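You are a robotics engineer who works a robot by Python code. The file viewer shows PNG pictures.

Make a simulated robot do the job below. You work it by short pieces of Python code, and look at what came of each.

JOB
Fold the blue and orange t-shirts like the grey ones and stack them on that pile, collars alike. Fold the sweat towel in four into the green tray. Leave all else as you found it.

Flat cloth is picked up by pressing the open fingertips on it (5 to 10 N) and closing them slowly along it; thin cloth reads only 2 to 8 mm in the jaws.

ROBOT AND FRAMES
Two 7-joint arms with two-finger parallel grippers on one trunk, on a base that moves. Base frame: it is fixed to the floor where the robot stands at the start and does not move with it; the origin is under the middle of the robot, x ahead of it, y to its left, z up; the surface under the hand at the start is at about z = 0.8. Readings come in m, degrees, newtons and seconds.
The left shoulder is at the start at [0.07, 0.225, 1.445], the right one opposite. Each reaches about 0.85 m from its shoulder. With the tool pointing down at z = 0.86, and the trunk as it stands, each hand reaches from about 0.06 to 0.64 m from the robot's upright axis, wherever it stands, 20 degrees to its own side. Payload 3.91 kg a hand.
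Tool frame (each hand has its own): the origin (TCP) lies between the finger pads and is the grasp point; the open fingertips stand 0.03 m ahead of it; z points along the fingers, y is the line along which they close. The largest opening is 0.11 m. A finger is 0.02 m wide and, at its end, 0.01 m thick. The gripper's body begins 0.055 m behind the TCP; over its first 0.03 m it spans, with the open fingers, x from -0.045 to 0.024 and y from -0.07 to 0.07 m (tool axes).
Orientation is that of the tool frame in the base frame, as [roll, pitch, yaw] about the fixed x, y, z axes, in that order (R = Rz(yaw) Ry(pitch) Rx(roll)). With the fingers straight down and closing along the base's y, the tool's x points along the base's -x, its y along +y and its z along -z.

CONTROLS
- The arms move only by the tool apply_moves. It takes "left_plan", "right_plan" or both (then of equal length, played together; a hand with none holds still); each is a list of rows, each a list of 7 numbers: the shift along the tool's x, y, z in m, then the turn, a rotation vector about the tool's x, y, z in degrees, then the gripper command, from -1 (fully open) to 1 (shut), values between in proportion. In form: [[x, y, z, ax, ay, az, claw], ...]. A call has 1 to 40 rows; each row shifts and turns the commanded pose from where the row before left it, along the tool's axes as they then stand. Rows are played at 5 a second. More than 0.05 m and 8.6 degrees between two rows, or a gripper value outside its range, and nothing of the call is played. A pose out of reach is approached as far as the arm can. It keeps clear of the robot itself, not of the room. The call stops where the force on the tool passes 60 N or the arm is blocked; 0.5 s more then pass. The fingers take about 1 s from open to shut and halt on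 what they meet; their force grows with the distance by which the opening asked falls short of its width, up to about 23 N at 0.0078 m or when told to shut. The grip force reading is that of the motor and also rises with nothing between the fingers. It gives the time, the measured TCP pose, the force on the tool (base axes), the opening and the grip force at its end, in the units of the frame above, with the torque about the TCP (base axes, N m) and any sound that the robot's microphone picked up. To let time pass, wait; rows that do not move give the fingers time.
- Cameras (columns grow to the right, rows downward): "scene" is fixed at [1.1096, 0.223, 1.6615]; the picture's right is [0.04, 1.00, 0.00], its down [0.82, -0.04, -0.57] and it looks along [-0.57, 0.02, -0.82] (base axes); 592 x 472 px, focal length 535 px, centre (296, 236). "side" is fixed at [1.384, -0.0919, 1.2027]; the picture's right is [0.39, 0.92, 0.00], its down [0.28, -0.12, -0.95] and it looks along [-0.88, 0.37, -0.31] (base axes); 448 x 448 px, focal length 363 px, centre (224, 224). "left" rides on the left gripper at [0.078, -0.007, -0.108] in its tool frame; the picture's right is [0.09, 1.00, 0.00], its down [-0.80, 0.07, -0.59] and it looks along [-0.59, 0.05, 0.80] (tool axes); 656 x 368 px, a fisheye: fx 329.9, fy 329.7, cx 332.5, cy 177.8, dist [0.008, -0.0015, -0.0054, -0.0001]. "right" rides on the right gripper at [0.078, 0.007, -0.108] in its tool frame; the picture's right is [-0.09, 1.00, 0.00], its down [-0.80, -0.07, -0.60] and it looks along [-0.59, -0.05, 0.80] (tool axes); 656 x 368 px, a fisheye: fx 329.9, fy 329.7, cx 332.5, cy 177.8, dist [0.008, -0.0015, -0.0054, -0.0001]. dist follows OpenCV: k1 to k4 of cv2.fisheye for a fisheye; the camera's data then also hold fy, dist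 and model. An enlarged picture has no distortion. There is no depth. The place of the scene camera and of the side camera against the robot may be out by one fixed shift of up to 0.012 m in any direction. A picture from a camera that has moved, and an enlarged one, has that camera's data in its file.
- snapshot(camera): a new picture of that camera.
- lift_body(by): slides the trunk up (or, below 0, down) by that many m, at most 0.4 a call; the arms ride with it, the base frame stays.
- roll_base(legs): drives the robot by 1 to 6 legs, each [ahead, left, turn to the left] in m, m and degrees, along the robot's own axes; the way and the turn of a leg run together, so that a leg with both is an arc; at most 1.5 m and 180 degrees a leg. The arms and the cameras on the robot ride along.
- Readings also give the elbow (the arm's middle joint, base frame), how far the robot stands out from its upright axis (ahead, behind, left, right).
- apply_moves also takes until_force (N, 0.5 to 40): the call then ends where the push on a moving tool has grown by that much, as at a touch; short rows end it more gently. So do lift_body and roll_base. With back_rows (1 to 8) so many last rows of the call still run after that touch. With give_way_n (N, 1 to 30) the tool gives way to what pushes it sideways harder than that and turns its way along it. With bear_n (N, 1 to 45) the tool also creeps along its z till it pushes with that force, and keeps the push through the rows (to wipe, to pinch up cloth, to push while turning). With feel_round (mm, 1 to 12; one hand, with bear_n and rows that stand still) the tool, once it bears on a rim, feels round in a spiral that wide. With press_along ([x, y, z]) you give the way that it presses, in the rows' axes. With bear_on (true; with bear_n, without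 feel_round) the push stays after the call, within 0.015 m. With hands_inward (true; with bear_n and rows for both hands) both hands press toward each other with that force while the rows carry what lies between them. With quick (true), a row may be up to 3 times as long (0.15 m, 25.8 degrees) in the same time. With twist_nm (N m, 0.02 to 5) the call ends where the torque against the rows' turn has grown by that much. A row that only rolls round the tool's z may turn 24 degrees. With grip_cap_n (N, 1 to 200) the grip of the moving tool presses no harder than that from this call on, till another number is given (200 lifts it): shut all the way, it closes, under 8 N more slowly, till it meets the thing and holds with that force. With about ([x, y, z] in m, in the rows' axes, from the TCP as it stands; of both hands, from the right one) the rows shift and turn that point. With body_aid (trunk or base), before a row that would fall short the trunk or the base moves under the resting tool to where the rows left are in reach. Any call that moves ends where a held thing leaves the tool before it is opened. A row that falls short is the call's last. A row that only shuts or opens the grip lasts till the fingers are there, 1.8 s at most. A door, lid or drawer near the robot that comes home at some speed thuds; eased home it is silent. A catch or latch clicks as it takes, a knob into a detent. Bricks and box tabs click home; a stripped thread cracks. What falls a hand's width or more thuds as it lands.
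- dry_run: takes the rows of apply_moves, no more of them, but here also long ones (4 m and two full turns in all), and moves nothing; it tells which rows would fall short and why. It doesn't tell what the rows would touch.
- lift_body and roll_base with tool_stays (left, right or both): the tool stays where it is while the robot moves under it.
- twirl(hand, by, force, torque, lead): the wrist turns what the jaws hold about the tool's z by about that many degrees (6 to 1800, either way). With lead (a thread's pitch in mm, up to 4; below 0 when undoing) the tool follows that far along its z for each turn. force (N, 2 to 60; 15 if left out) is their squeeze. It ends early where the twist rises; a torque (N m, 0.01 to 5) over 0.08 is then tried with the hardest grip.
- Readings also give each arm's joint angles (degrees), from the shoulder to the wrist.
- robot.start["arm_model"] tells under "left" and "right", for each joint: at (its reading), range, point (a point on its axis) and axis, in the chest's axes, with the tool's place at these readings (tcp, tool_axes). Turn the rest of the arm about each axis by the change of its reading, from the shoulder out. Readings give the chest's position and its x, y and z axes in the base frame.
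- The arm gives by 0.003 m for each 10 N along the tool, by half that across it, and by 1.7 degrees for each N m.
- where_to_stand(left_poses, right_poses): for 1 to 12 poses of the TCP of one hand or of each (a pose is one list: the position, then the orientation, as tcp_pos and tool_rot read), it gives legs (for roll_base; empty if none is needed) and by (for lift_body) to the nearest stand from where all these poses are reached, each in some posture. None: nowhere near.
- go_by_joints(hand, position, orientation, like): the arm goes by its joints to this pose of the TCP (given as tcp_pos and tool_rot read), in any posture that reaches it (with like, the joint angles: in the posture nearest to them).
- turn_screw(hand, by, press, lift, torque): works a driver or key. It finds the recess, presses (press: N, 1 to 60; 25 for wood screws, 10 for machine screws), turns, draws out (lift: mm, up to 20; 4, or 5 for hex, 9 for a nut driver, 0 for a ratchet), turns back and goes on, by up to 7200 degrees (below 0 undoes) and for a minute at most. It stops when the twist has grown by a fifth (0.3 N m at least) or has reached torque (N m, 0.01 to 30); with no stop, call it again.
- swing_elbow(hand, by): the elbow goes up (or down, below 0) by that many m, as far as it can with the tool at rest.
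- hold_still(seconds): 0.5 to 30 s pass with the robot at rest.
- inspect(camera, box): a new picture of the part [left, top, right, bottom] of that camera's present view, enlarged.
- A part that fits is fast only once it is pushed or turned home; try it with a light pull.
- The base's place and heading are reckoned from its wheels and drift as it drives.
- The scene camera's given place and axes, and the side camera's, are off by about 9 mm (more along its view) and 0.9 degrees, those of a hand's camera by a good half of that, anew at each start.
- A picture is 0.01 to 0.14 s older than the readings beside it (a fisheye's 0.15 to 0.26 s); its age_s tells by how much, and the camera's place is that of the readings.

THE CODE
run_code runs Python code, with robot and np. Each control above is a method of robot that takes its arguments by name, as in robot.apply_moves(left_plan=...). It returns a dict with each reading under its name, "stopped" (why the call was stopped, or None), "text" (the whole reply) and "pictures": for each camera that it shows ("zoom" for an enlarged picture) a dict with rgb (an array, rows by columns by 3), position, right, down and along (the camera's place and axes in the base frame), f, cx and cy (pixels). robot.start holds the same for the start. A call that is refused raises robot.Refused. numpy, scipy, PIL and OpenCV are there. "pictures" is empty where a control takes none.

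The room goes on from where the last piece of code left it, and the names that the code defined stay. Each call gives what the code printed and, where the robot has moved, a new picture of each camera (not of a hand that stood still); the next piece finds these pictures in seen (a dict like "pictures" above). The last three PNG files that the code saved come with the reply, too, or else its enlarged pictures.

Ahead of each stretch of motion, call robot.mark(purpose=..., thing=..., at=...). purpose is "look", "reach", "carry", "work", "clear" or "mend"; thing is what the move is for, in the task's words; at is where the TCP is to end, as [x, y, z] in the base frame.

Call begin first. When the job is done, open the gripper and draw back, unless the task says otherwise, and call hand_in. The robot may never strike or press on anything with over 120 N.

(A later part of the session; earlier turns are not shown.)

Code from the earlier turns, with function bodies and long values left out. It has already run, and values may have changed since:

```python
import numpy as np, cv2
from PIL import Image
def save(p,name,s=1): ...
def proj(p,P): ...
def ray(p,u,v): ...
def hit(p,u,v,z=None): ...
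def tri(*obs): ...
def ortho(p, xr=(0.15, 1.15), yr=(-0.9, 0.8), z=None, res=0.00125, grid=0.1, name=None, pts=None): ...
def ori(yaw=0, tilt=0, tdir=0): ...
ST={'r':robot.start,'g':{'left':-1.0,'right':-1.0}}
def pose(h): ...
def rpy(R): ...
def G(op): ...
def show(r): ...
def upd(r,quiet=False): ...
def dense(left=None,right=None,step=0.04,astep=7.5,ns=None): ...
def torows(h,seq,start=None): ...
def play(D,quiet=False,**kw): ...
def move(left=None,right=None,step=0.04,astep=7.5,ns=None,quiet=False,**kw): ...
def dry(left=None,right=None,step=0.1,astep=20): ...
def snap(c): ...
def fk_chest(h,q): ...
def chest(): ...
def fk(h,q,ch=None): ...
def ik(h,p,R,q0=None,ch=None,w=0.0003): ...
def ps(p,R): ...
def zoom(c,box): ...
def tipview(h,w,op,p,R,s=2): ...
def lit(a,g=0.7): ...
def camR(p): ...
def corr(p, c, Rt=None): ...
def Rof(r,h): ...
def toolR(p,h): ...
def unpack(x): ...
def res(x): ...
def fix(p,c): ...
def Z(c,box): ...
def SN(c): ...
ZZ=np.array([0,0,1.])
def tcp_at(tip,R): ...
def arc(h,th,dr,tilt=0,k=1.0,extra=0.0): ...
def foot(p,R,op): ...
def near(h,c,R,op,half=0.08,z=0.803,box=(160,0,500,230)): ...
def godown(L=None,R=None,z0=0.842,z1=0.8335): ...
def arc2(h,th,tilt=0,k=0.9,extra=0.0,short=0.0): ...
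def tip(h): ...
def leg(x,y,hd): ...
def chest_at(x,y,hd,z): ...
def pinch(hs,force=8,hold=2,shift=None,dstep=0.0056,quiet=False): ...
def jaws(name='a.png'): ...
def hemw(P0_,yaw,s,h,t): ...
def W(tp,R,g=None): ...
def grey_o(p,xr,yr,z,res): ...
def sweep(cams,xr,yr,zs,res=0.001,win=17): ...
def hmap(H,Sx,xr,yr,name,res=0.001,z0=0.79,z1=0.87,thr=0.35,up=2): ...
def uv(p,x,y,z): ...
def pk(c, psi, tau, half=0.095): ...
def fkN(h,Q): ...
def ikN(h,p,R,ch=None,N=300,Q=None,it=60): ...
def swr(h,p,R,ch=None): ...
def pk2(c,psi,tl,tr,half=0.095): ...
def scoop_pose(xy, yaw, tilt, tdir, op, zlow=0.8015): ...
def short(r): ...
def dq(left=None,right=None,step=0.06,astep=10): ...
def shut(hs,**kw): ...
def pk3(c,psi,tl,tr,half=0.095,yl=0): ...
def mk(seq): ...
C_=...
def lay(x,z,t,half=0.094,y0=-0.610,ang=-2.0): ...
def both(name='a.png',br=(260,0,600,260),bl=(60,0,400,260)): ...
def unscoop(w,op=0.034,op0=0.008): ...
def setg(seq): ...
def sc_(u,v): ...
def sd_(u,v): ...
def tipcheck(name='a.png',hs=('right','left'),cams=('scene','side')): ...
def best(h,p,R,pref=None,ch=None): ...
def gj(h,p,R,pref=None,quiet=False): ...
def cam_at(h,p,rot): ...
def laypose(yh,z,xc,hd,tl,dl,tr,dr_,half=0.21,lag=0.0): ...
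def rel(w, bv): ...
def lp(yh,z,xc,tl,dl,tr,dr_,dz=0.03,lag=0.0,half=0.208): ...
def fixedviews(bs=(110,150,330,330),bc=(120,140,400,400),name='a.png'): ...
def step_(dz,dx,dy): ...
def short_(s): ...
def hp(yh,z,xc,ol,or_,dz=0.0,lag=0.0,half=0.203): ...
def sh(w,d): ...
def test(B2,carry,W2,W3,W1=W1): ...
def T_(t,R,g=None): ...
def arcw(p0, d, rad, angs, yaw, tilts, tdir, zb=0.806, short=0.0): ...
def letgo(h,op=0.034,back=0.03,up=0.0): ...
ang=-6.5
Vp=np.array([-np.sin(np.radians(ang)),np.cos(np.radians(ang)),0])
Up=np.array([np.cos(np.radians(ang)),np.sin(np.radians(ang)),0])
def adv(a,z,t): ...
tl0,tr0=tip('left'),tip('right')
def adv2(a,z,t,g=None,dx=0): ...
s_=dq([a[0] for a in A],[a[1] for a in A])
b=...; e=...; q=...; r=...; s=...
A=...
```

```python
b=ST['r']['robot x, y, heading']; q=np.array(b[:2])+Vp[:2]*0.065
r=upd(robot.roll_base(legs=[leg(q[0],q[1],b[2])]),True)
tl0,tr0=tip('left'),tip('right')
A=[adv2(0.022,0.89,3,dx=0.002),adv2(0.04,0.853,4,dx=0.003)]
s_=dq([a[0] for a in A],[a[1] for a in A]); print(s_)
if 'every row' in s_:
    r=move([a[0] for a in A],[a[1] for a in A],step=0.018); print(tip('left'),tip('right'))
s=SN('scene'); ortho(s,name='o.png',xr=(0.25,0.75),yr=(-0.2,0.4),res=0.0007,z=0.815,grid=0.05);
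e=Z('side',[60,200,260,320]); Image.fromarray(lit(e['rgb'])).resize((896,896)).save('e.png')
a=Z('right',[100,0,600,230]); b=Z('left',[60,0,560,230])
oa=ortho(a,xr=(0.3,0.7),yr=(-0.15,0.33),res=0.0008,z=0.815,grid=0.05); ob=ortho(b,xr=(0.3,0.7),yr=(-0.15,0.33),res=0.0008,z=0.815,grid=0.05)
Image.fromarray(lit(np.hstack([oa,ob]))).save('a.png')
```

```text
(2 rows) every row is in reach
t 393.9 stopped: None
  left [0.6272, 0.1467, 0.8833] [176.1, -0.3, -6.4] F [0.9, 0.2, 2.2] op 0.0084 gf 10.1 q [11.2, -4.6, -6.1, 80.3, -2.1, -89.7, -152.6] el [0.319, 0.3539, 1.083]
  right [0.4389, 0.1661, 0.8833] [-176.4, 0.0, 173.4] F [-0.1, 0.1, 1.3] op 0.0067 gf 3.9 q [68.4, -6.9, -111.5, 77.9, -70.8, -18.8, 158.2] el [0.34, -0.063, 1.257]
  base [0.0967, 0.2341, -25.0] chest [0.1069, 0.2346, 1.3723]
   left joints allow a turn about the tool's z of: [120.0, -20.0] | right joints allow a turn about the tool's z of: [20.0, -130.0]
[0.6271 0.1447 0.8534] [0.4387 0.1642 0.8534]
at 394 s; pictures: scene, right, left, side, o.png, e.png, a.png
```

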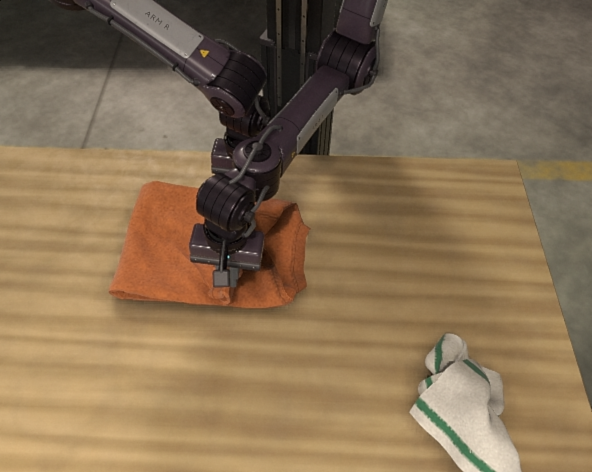

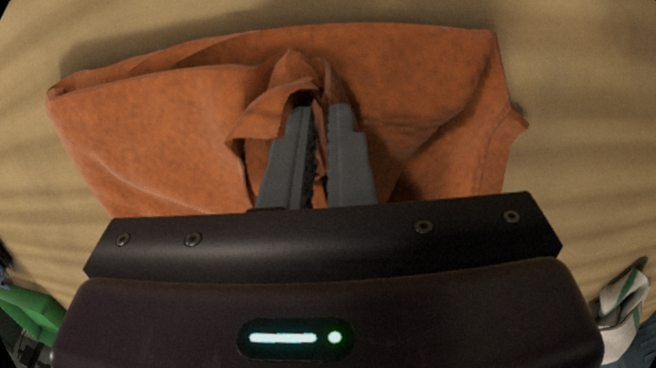

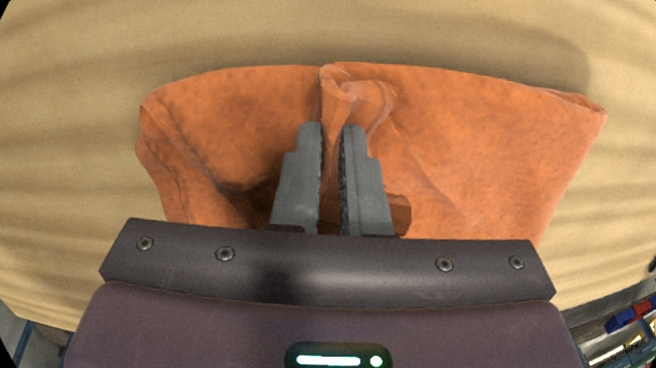

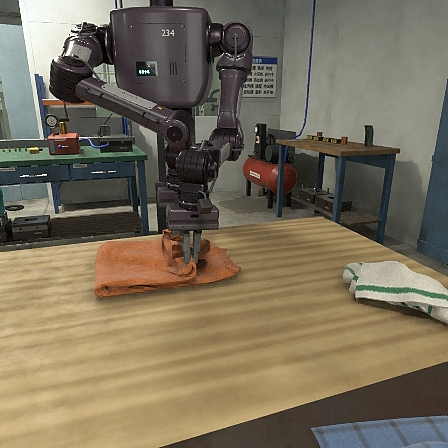

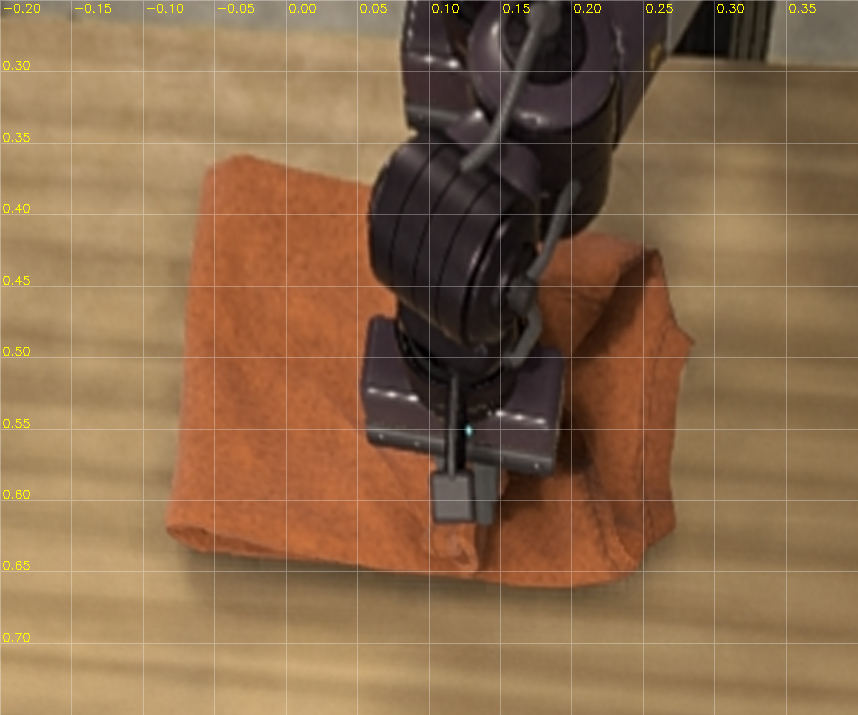

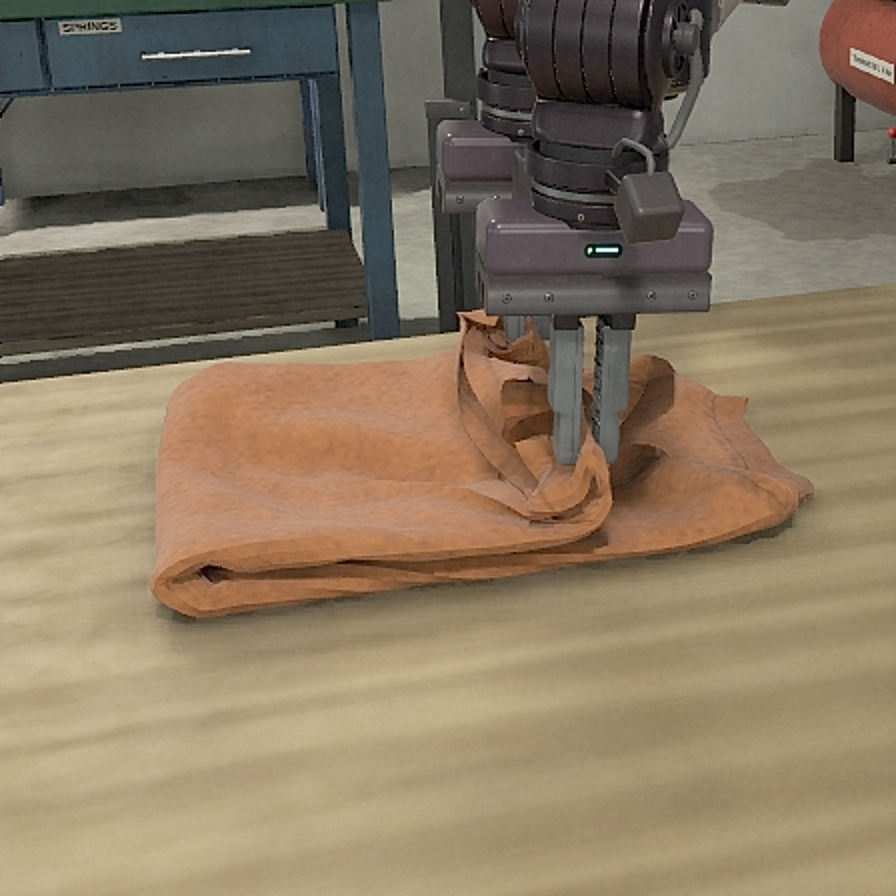

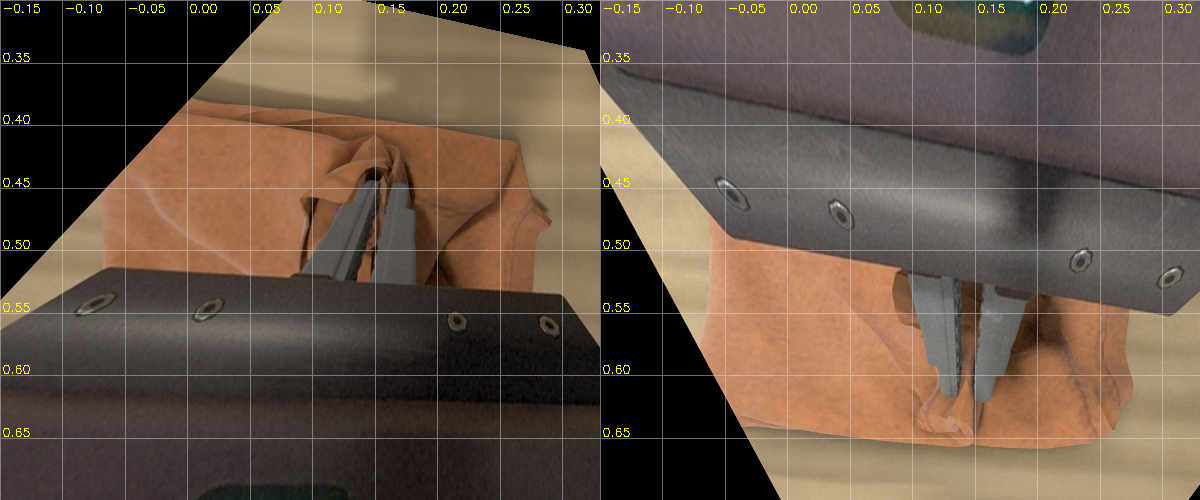

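```python
robot.mark(purpose='work',thing='orange t-shirt hem, smooth flat',at=[0.63,0.24,0.87])
tl0,tr0=tip('left'),tip('right')
A=[adv2(0.0,0.85,2,G(0.03)),adv2(0.0,0.851,2),adv2(-0.005,0.885,2),adv2(-0.085,0.885,2,G(0.012),dx=-0.02)]
s_=dq([a[0] for a in A],[a[1] for a in A]); print(s_)
if 'every row' in s_:
    r=move([a[0] for a in A],[a[1] for a in A],step=0.02,ns=[2,2,2,0]); print(tip('left'),tip('right'))
s=Z('scene',[90,150,330,330]); Image.fromarray(lit(s['rgb'])).resize((888,708)).save('o.png')
e=Z('side',[60,200,260,320]); Image.fromarray(lit(e['rgb'])).resize((896,896)).save('e.png')
a,b=both('a.png',br=(160,0,560,260),bl=(100,0,500,260))
```

```text
(5 rows) every row is in reach
t 396.8 stopped: None
  left [0.5974, 0.0629, 0.9149] [178.3, 0.2, -6.3] F [0.4, 1.8, 1.9] op 0.0126 gf 0.1 q [17.5, -7.6, -18.3, 75.9, 0.2, -93.9, -141.8] el [0.338, 0.323, 1.096]
  right [0.4486, 0.0794, 0.9159] [-177.7, 0.1, 173.5] F [-0.1, 1.4, -0.5] op 0.0118 gf 0.1 q [75.3, 8.4, -110.1, 89.5, -69.6, -15.7, 152.9] el [0.32, -0.142, 1.29]
  base [0.0967, 0.2341, -25.0] chest [0.1068, 0.2339, 1.3729]
   left joints allow a turn about the tool's z of: [110.0, -30.0] | right joints allow a turn about the tool's z of: [30.0, -180.0]
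[0.5972 0.062  0.8849] [0.4485 0.0782 0.8859]
at 397 s; pictures: scene, right, left, side, o.png, e.png, a.png
```

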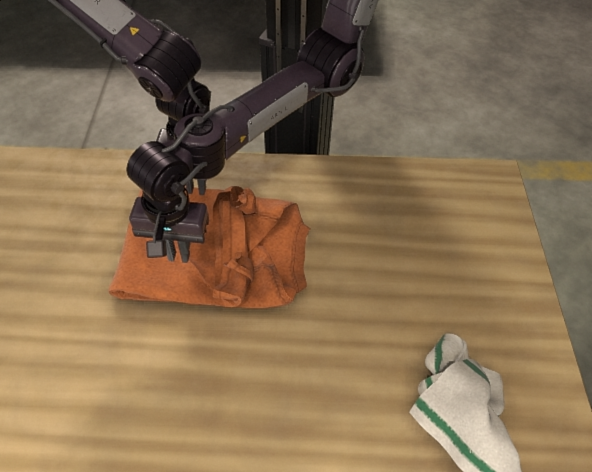

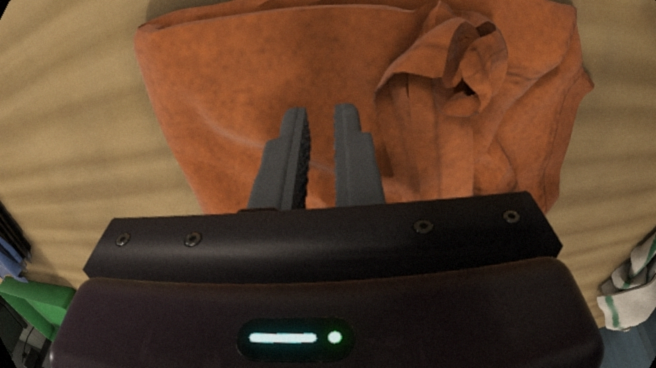

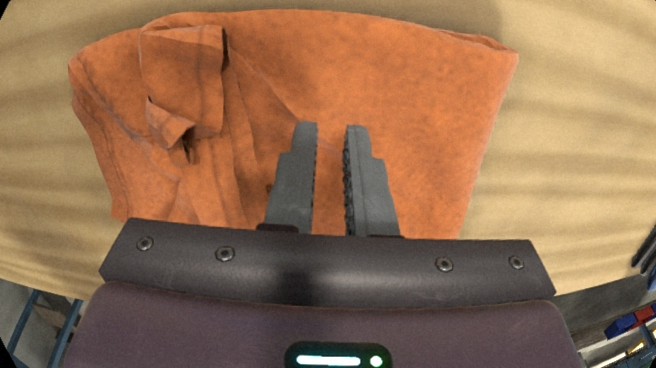

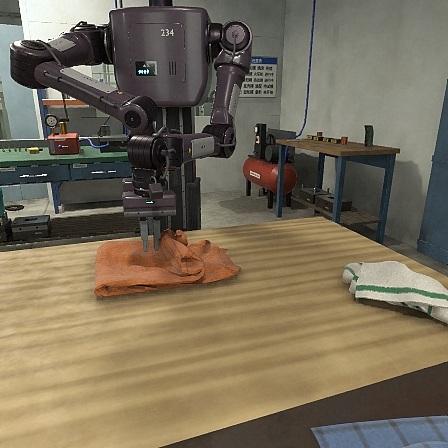

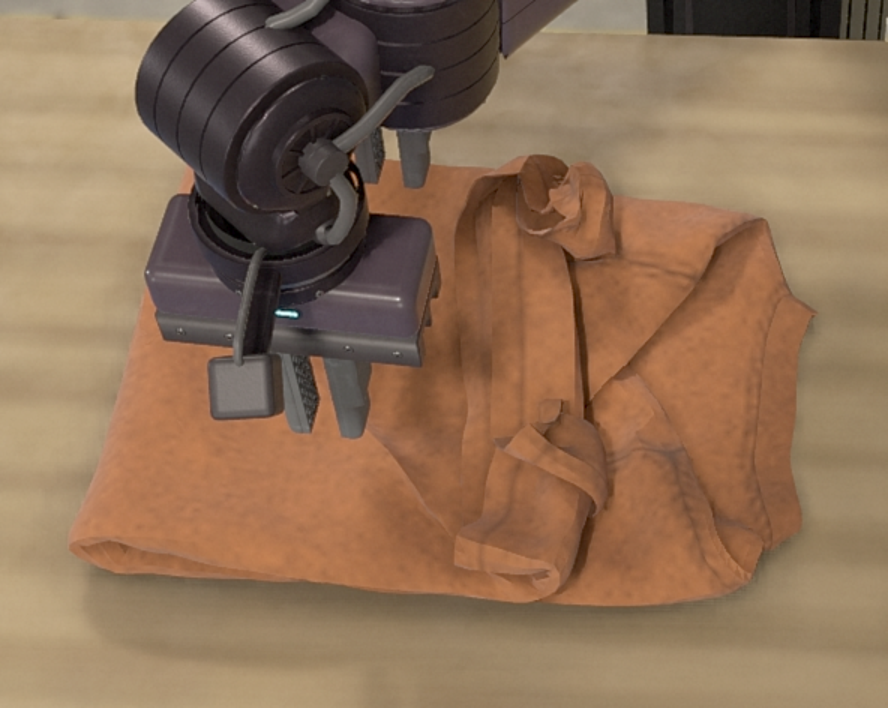

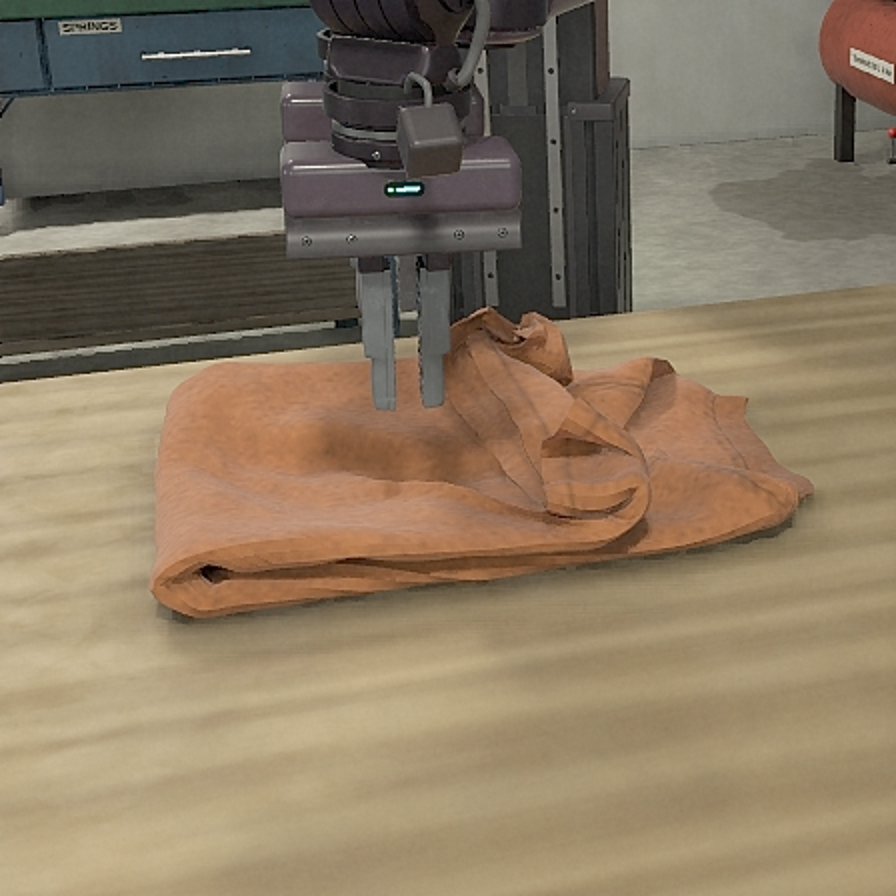

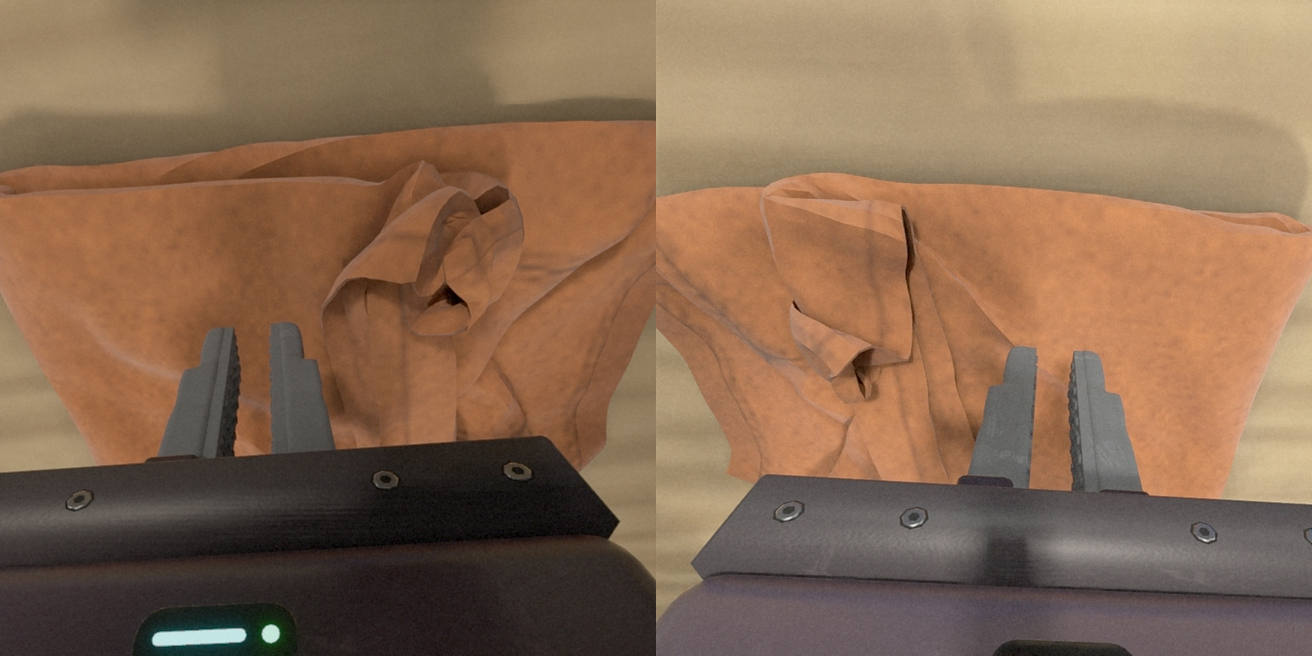

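```python
k=s['rgb'].shape[1]/888; ke=e['rgb'].shape[1]/896
print(s['rgb'].shape,e['rgb'].shape)
print('flap corner',tri((s,497*k,445*k),(b,256,360),(e,541*ke,441*ke)))
print('flap edge',tri((s,457*k,565*k),(b,249,208),(e,547*ke,513*ke)))
print('wrinkle end',tri((s,455*k,532*k),(b,262,238)))
print('wrinkle',tri((s,380*k,437*k),(b,358,345),(e,445*ke,483*ke)))
print('near cuff',tri((s,520*k,172*k),(a,425,280)))
print('tab',tri((s,552*k,400*k),(b,215,395),(e,573*ke,398*ke)))
```

```text
(472, 592, 3) (448, 448, 3)
flap corner (array([0.5886, 0.1259, 0.8491]), [0.001177539003080342, 0.0031460049915028876, 0.002123509553197021])
flap edge (array([0.6507, 0.1117, 0.8397]), [0.0037594173670836817, 0.007539954721765053, 0.004721586662576129])
wrinkle end (array([0.6445, 0.1098, 0.8627]), [0.0006848199271904818, 0.0006848199271905199])
wrinkle (array([0.5817, 0.0734, 0.8341]), [0.009868783301953793, 0.009283372857729635, 0.004185335450807537])
near cuff (array([0.4387, 0.1377, 0.8767]), [0.004918755527105602, 0.004918755527105524])
tab (array([0.5735, 0.1494, 0.8617]), [0.002843702138039108, 0.0028305128526700855, 0.002486857155394295])
at 397 s; pictures: none, as the robot has not moved
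```

```python
def adv3(a,zl,zr,t=2):
    L_,R_=adv2(a,zl,t,G(0.012),dx=-0.008); return L_,(R_[0]+ZZ*(zr-zl),)+R_[1:]
A=[adv3(-0.075,0.852,0.854),adv3(-0.065,0.840,0.842),adv3(0.0,0.841,0.843)]
s_=dq([a[0] for a in A],[a[1] for a in A]); print(s_)
if 'every row' in s_:
    r=move([a[0] for a in A],[a[1] for a in A],step=[0.02,0.01,0.014]); print(tip('left'),tip('right'))
s=Z('scene',[90,150,330,330]); Image.fromarray(lit(s['rgb'])).resize((888,708)).save('o.png')
e=Z('side',[60,200,260,320]); Image.fromarray(lit(e['rgb'])).resize((896,896)).save('e.png')
```

```text
(4 rows) every row is in reach
t 399.2 stopped: None
  left [0.621, 0.1465, 0.8703] [177.8, 0.3, -6.8] F [0.4, 0.2, 1.2] op 0.0126 gf 0.1 q [11.3, -3.5, -7.4, 78.1, -6.8, -88.8, -147.2] el [0.322, 0.358, 1.084]
  right [0.447, 0.1644, 0.8728] [-178.1, -0.1, 173.4] F [0.2, -0.2, 0.6] op 0.0118 gf 0.1 q [67.3, -6.2, -111.7, 75.6, -67.8, -18.2, 154.6] el [0.337, -0.066, 1.252]
  base [0.0967, 0.2341, -25.0] chest [0.1069, 0.2342, 1.3731]
   left joints allow a turn about the tool's z of: [170.0, -20.0] | right joints allow a turn about the tool's z of: [30.0, -130.0]
[0.6207 0.1454 0.8403] [0.4468 0.1634 0.8428]
at 400 s; pictures: scene, right, left, side, o.png, e.png
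```

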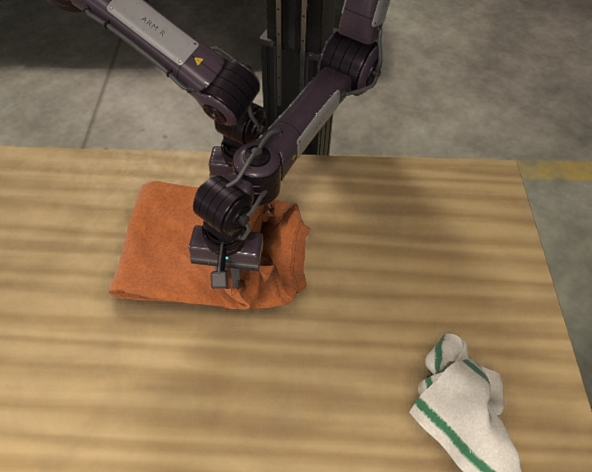

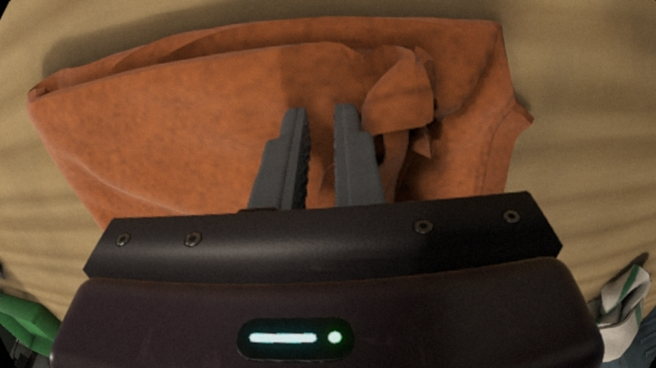

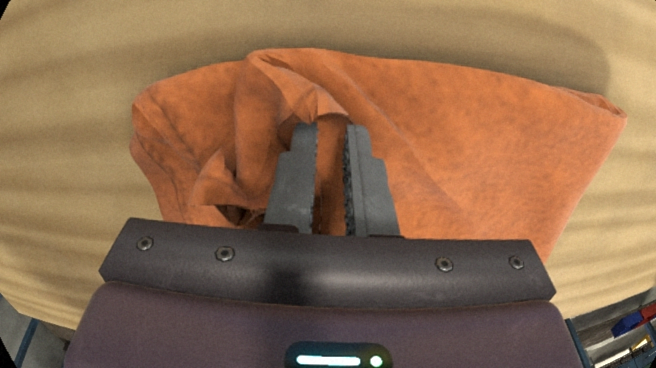

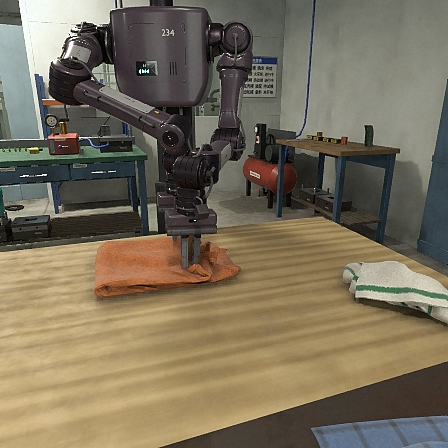

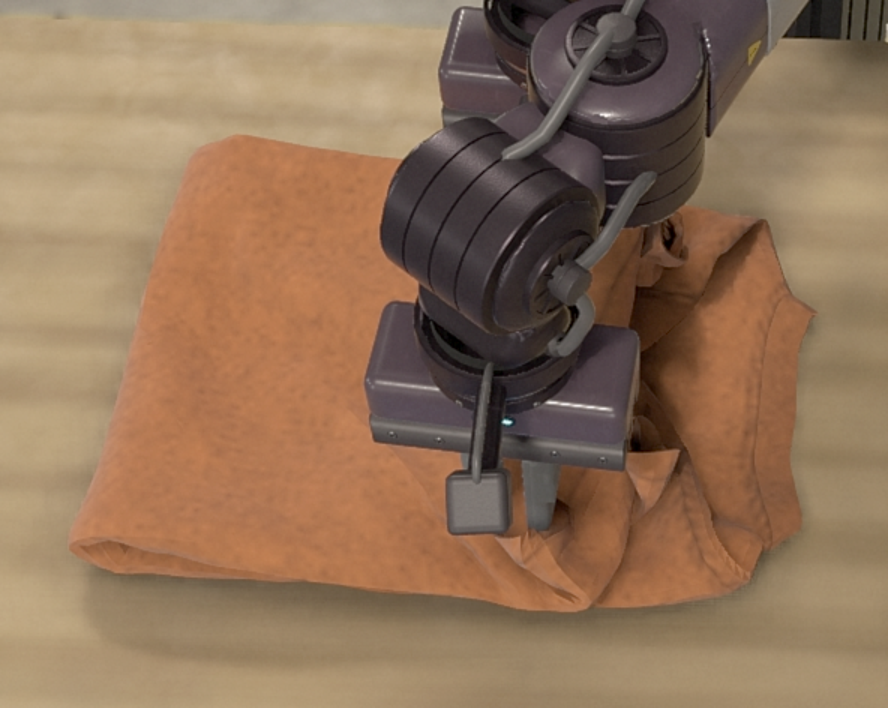

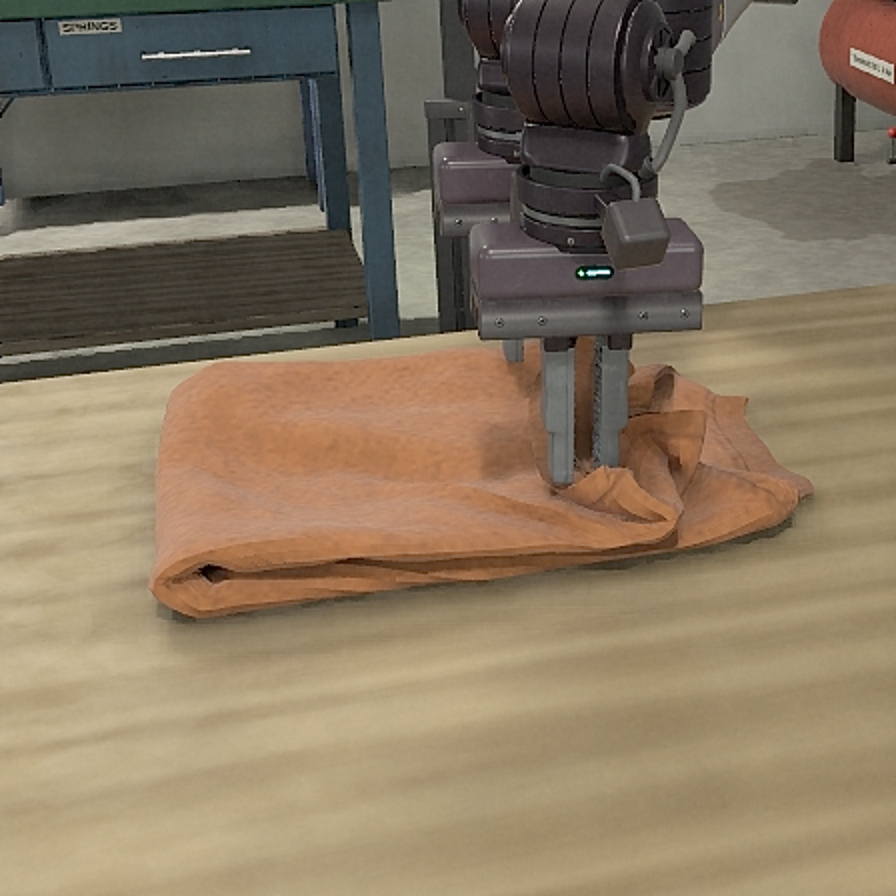

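```python
b=ST['r']['robot x, y, heading']; q=np.array(b[:2])+Vp[:2]*0.095
r=upd(robot.roll_base(legs=[leg(q[0],q[1],b[2])])); print(tip('left'),tip('right'))
s=Z('scene',[90,150,330,330]); Image.fromarray(lit(s['rgb'])).resize((888,708)).save('o.png')
e=Z('side',[60,200,260,320]); Image.fromarray(lit(e['rgb'])).resize((896,896)).save('e.png')
```

```text
t 401.2 stopped: None
  left [0.6323, 0.2437, 0.8703] [177.7, 0.3, -6.8] F [-0.3, -0.6, 1.2] op 0.0126 gf 0.0 q [11.1, -3.4, -7.4, 78.3, -6.7, -88.8, -147.1] el [0.333, 0.453, 1.083]
  right [0.4589, 0.2613, 0.8731] [-178.0, -0.1, 173.5] F [-0.8, -0.3, 0.0] op 0.0118 gf 0.0 q [67.3, -6.2, -111.7, 75.6, -67.8, -18.2, 154.6] el [0.349, 0.029, 1.252]
  base [0.1112, 0.3307, -25.2] chest [0.119, 0.3317, 1.373]
[0.632  0.2425 0.8403] [0.4587 0.2603 0.8431]
at 401 s; pictures: scene, right, left, side, o.png, e.png
```

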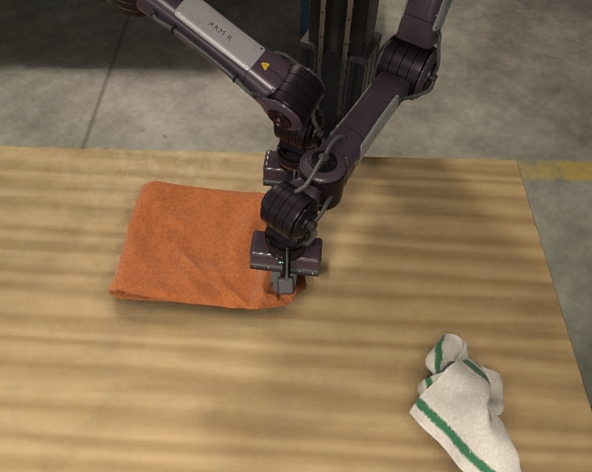

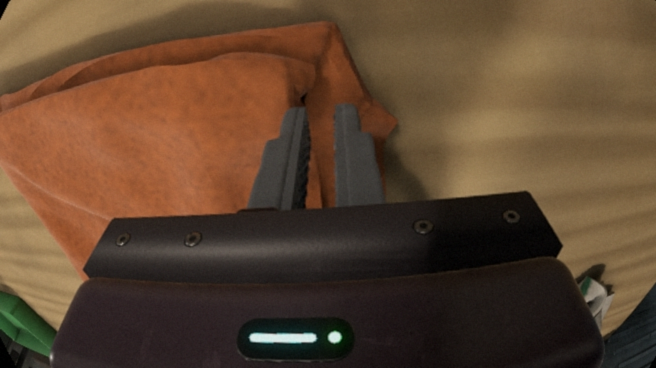

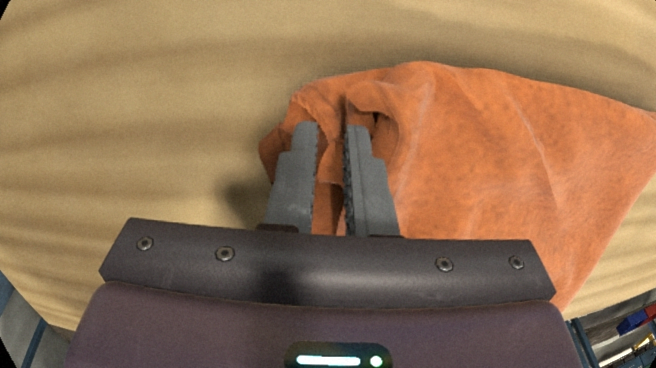

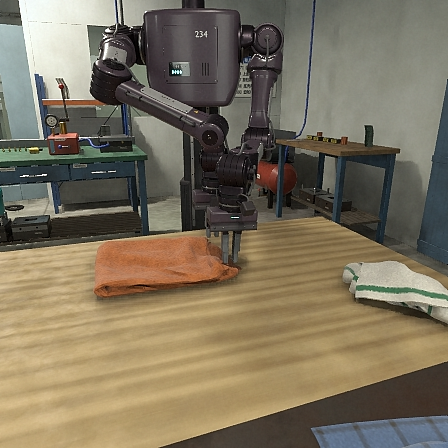

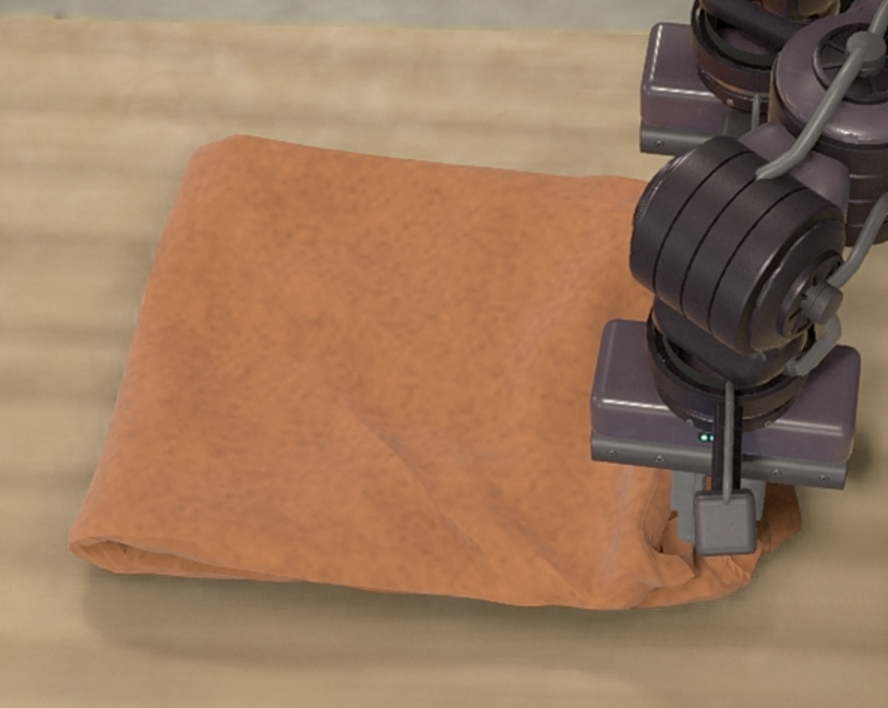

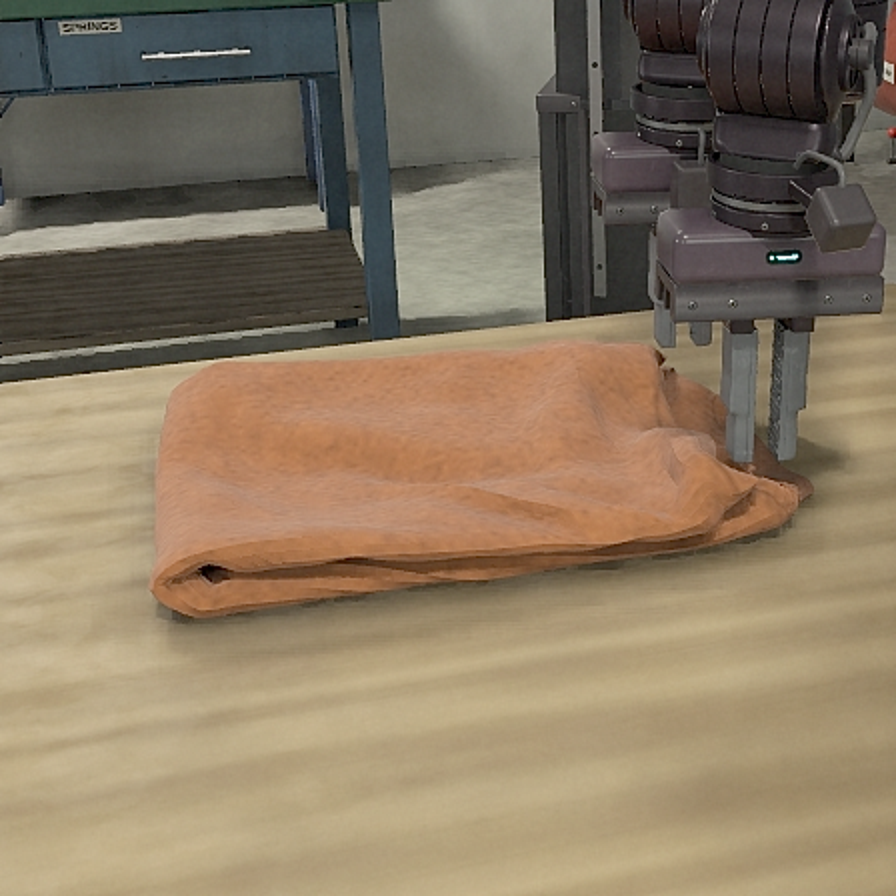

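```python
robot.mark(purpose='reach',thing='folded orange t-shirt',at=[0.595,-0.07,0.85])
print(ST['r']['trunk travel left (down, up)'])
r=upd(robot.lift_body(by=float(min(0.07,ST['r']['trunk travel left (down, up)'][1]-0.002))),True); print(r['stopped'],tip('left'))
r=upd(robot.roll_base(legs=[leg(0.098,-0.018,-27.5)]))
s=Z('scene',[90,150,330,330]); ortho(s,name='o.png',xr=(0.3,0.72),yr=(-0.15,0.35),res=0.0006,z=0.815,grid=0.05);
a=Z('right',[160,0,660,260]); b=Z('left',[0,0,500,260])
oa=ortho(a,xr=(0.3,0.7),yr=(-0.2,0.2),res=0.0007,z=0.815,grid=0.05); ob=ortho(b,xr=(0.3,0.7),yr=(-0.2,0.2),res=0.0007,z=0.815,grid=0.05)
Image.fromarray(lit(np.hstack([oa,ob]))).save('a.png')
```

```text
[-0.868, 0.072]
None [0.6322 0.2406 0.9096]
t 405.4 stopped: None
  left [0.6157, -0.1244, 0.9401] [177.8, 0.2, -9.3] F [0.9, 0.3, 1.4] op 0.0126 gf 0.0 q [11.1, -3.5, -7.6, 78.4, -5.7, -88.8, -148.1] el [0.326, 0.101, 1.153]
  right [0.4429, -0.0993, 0.943] [-178.1, -0.1, 170.9] F [-0.5, 1.3, 1.4] op 0.0118 gf 0.1 q [67.3, -6.2, -111.6, 75.7, -67.9, -18.2, 154.7] el [0.323, -0.324, 1.322]
  base [0.1, -0.0113, -27.6] chest [0.1067, -0.0153, 1.4429]
Traceback (most recent call last):
  File "code147", line 7, in <module>
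    a=Z('right',[160,0,660,260]); b=Z('left',[0,0,500,260])
  File "code17", line 48, in Z
    def Z(c,box): return fix(zoom(c,box),c)
                             ~~~~^^^^^^^
  File "code10", line 2, in zoom
    def zoom(c,box): return robot.inspect(camera=c,box=list(box))['pictures']['zoom']
                            ~~~~~~~~~~~~~^^^^^^^^^^^^^^^^^^^^^^^^
Refused: 660 is not a number from 0 to 656
at 405 s; pictures: scene, right, left, side, o.png
```

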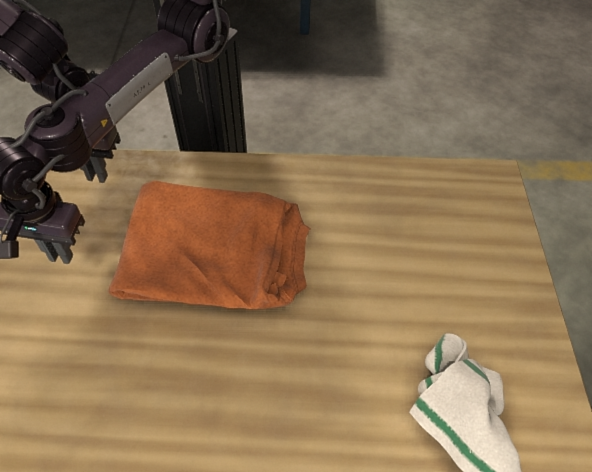

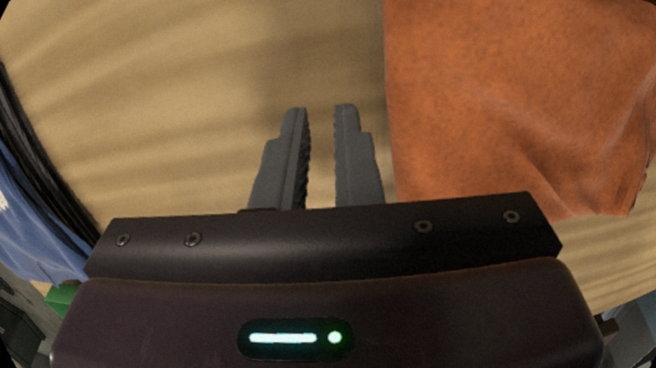

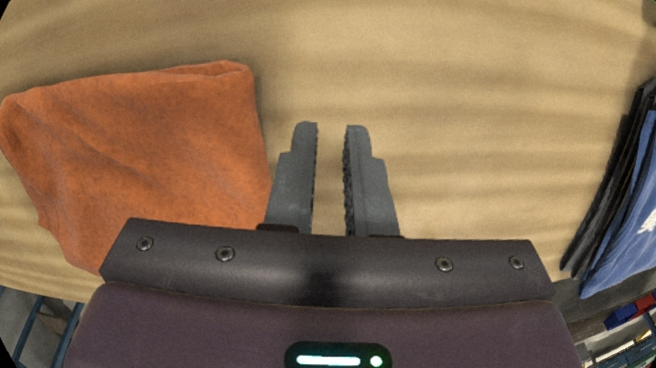

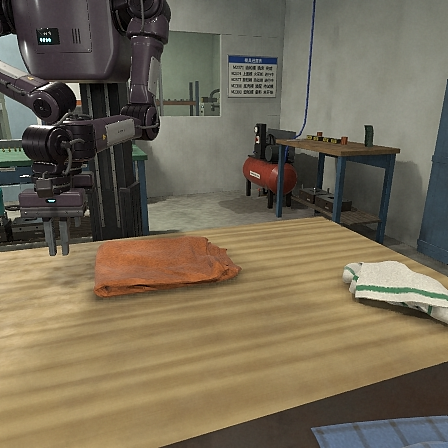

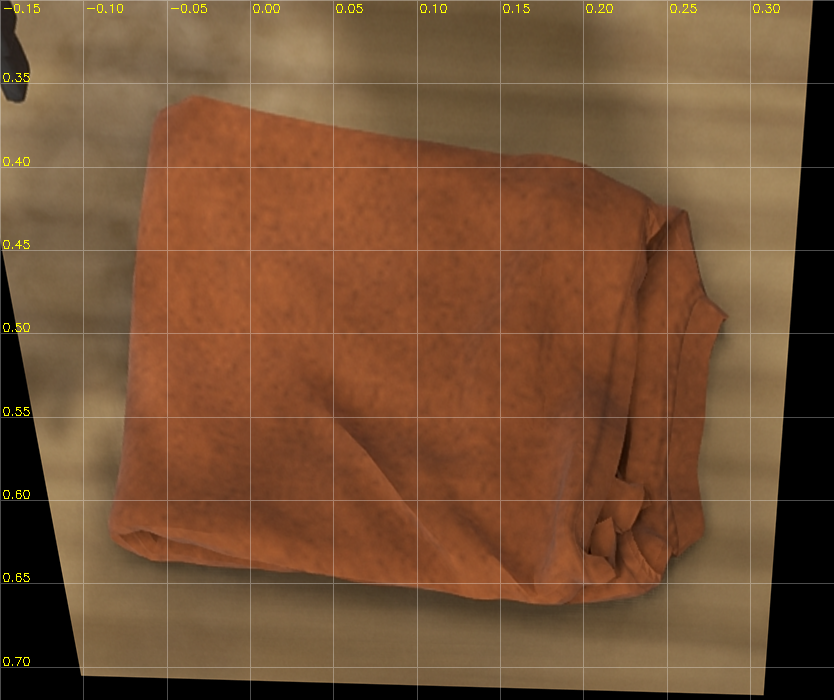

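```python
a=Z('right',[200,0,600,260]); b=Z('left',[60,0,460,260])
oa=ortho(a,xr=(0.32,0.68),yr=(-0.16,0.05),res=0.0005,z=0.815,grid=0.02); ob=ortho(b,xr=(0.32,0.68),yr=(-0.16,0.05),res=0.0005,z=0.815,grid=0.02)
Image.fromarray(lit(np.hstack([oa,ob]))).save('a.png')
def nose(x): return -0.058-(x-0.38)*0.085
xl,xr=0.592,0.403
def sc(off,zl=0.8027):
    return (scoop_pose(np.array([xl,nose(xl)])+Vp[:2]*off,-193,40,77,0.05,zlow=zl),scoop_pose(np.array([xr,nose(xr)])+Vp[:2]*off,-5,42,85,0.05,zlow=zl))
A=[sc(-0.035,0.83),sc(-0.025),sc(0.02)]
def shift_seq(seq,d): return [(tuple(np.array(s_[0])+d),)+tuple(s_[1:]) for s_ in seq]
LB,RB=mk(shift_seq(C_['b2'],np.array([0.028,-0.008,0])))
print(dq([a_[0] for a_ in A]+LB,[a_[1] for a_ in A]+RB))
```

```text
(24 rows) every row is in reach
at 405 s; pictures: scene, side, a.png
```

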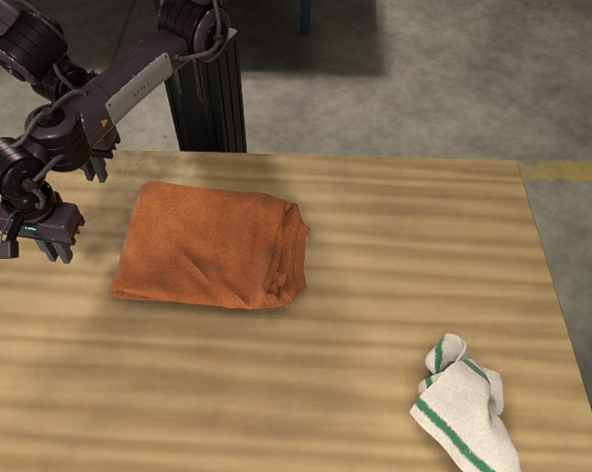

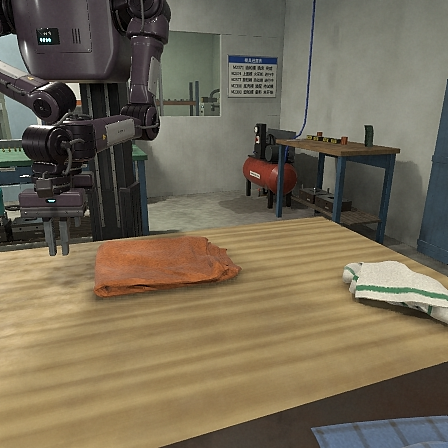

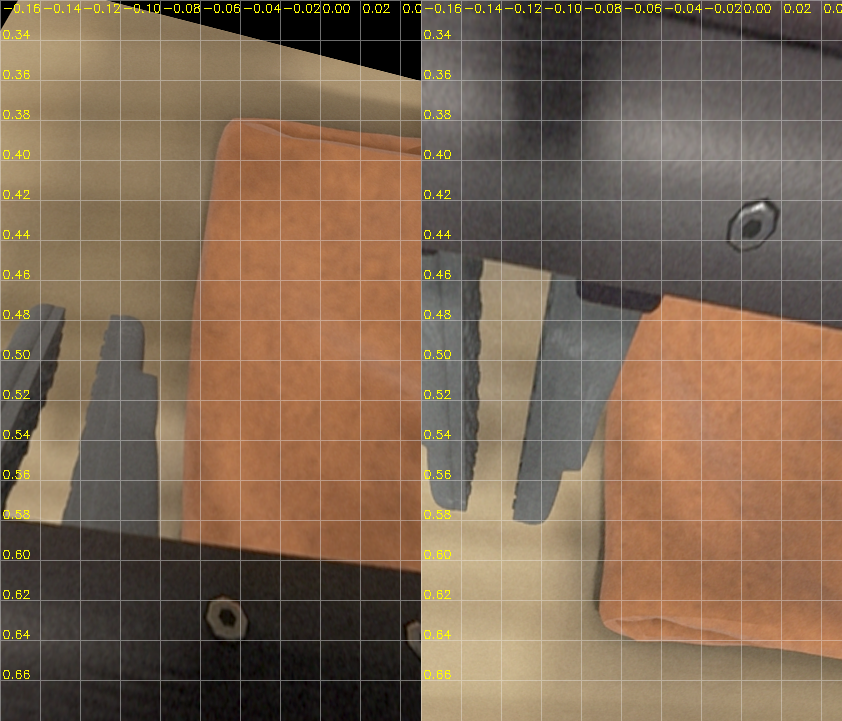

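```python
def nose(x): return -0.053-(x-0.40)*0.08
xl,xr=0.601,0.412
A=[sc(-0.04,0.83),sc(-0.03,0.808),sc(-0.02),sc(0.02)]
LB,RB=mk(shift_seq(C_['b2'],np.array([0.036,-0.004,0])))
s_=dq([a_[0] for a_ in A]+LB,[a_[1] for a_ in A]+RB); print(s_)
if 'every row' in s_:
    r=move([a_[0] for a_ in A],[a_[1] for a_ in A],step=[0.03,0.012,0.006,0.008],astep=7)
    both('a.png',br=(200,20,480,230),bl=(180,20,460,230));
    e=Z('side',[50,220,150,320]); Image.fromarray(lit(e['rgb'])).save('e.png')
```

```text
(25 rows) every row is in reach
t 409.3 stopped: None
  left [0.6026, -0.0486, 0.8462] [-139.9, -0.1, -13.1] F [-0.2, 0.4, 0.4] op 0.0504 gf 0.0 q [27.8, 4.2, -49.5, 42.3, -0.1, -91.8, -127.4] el [0.405, 0.091, 1.183]
  right [0.4145, -0.0351, 0.846] [138.0, 0.0, 174.9] F [0.6, -0.9, 0.2] op 0.0498 gf 0.2 q [47.6, 7.4, -112.9, 65.2, -24.4, 9.2, 119.8] el [0.242, -0.362, 1.235]
  base [0.1, -0.0114, -27.6] chest [0.1062, -0.014, 1.4426]
   left joints allow a turn about the tool's z of: [90.0, -120.0] | right joints allow a turn about the tool's z of: [120.0, -320.0]
at 409 s; pictures: scene, right, left, side, a.png, e.png
```

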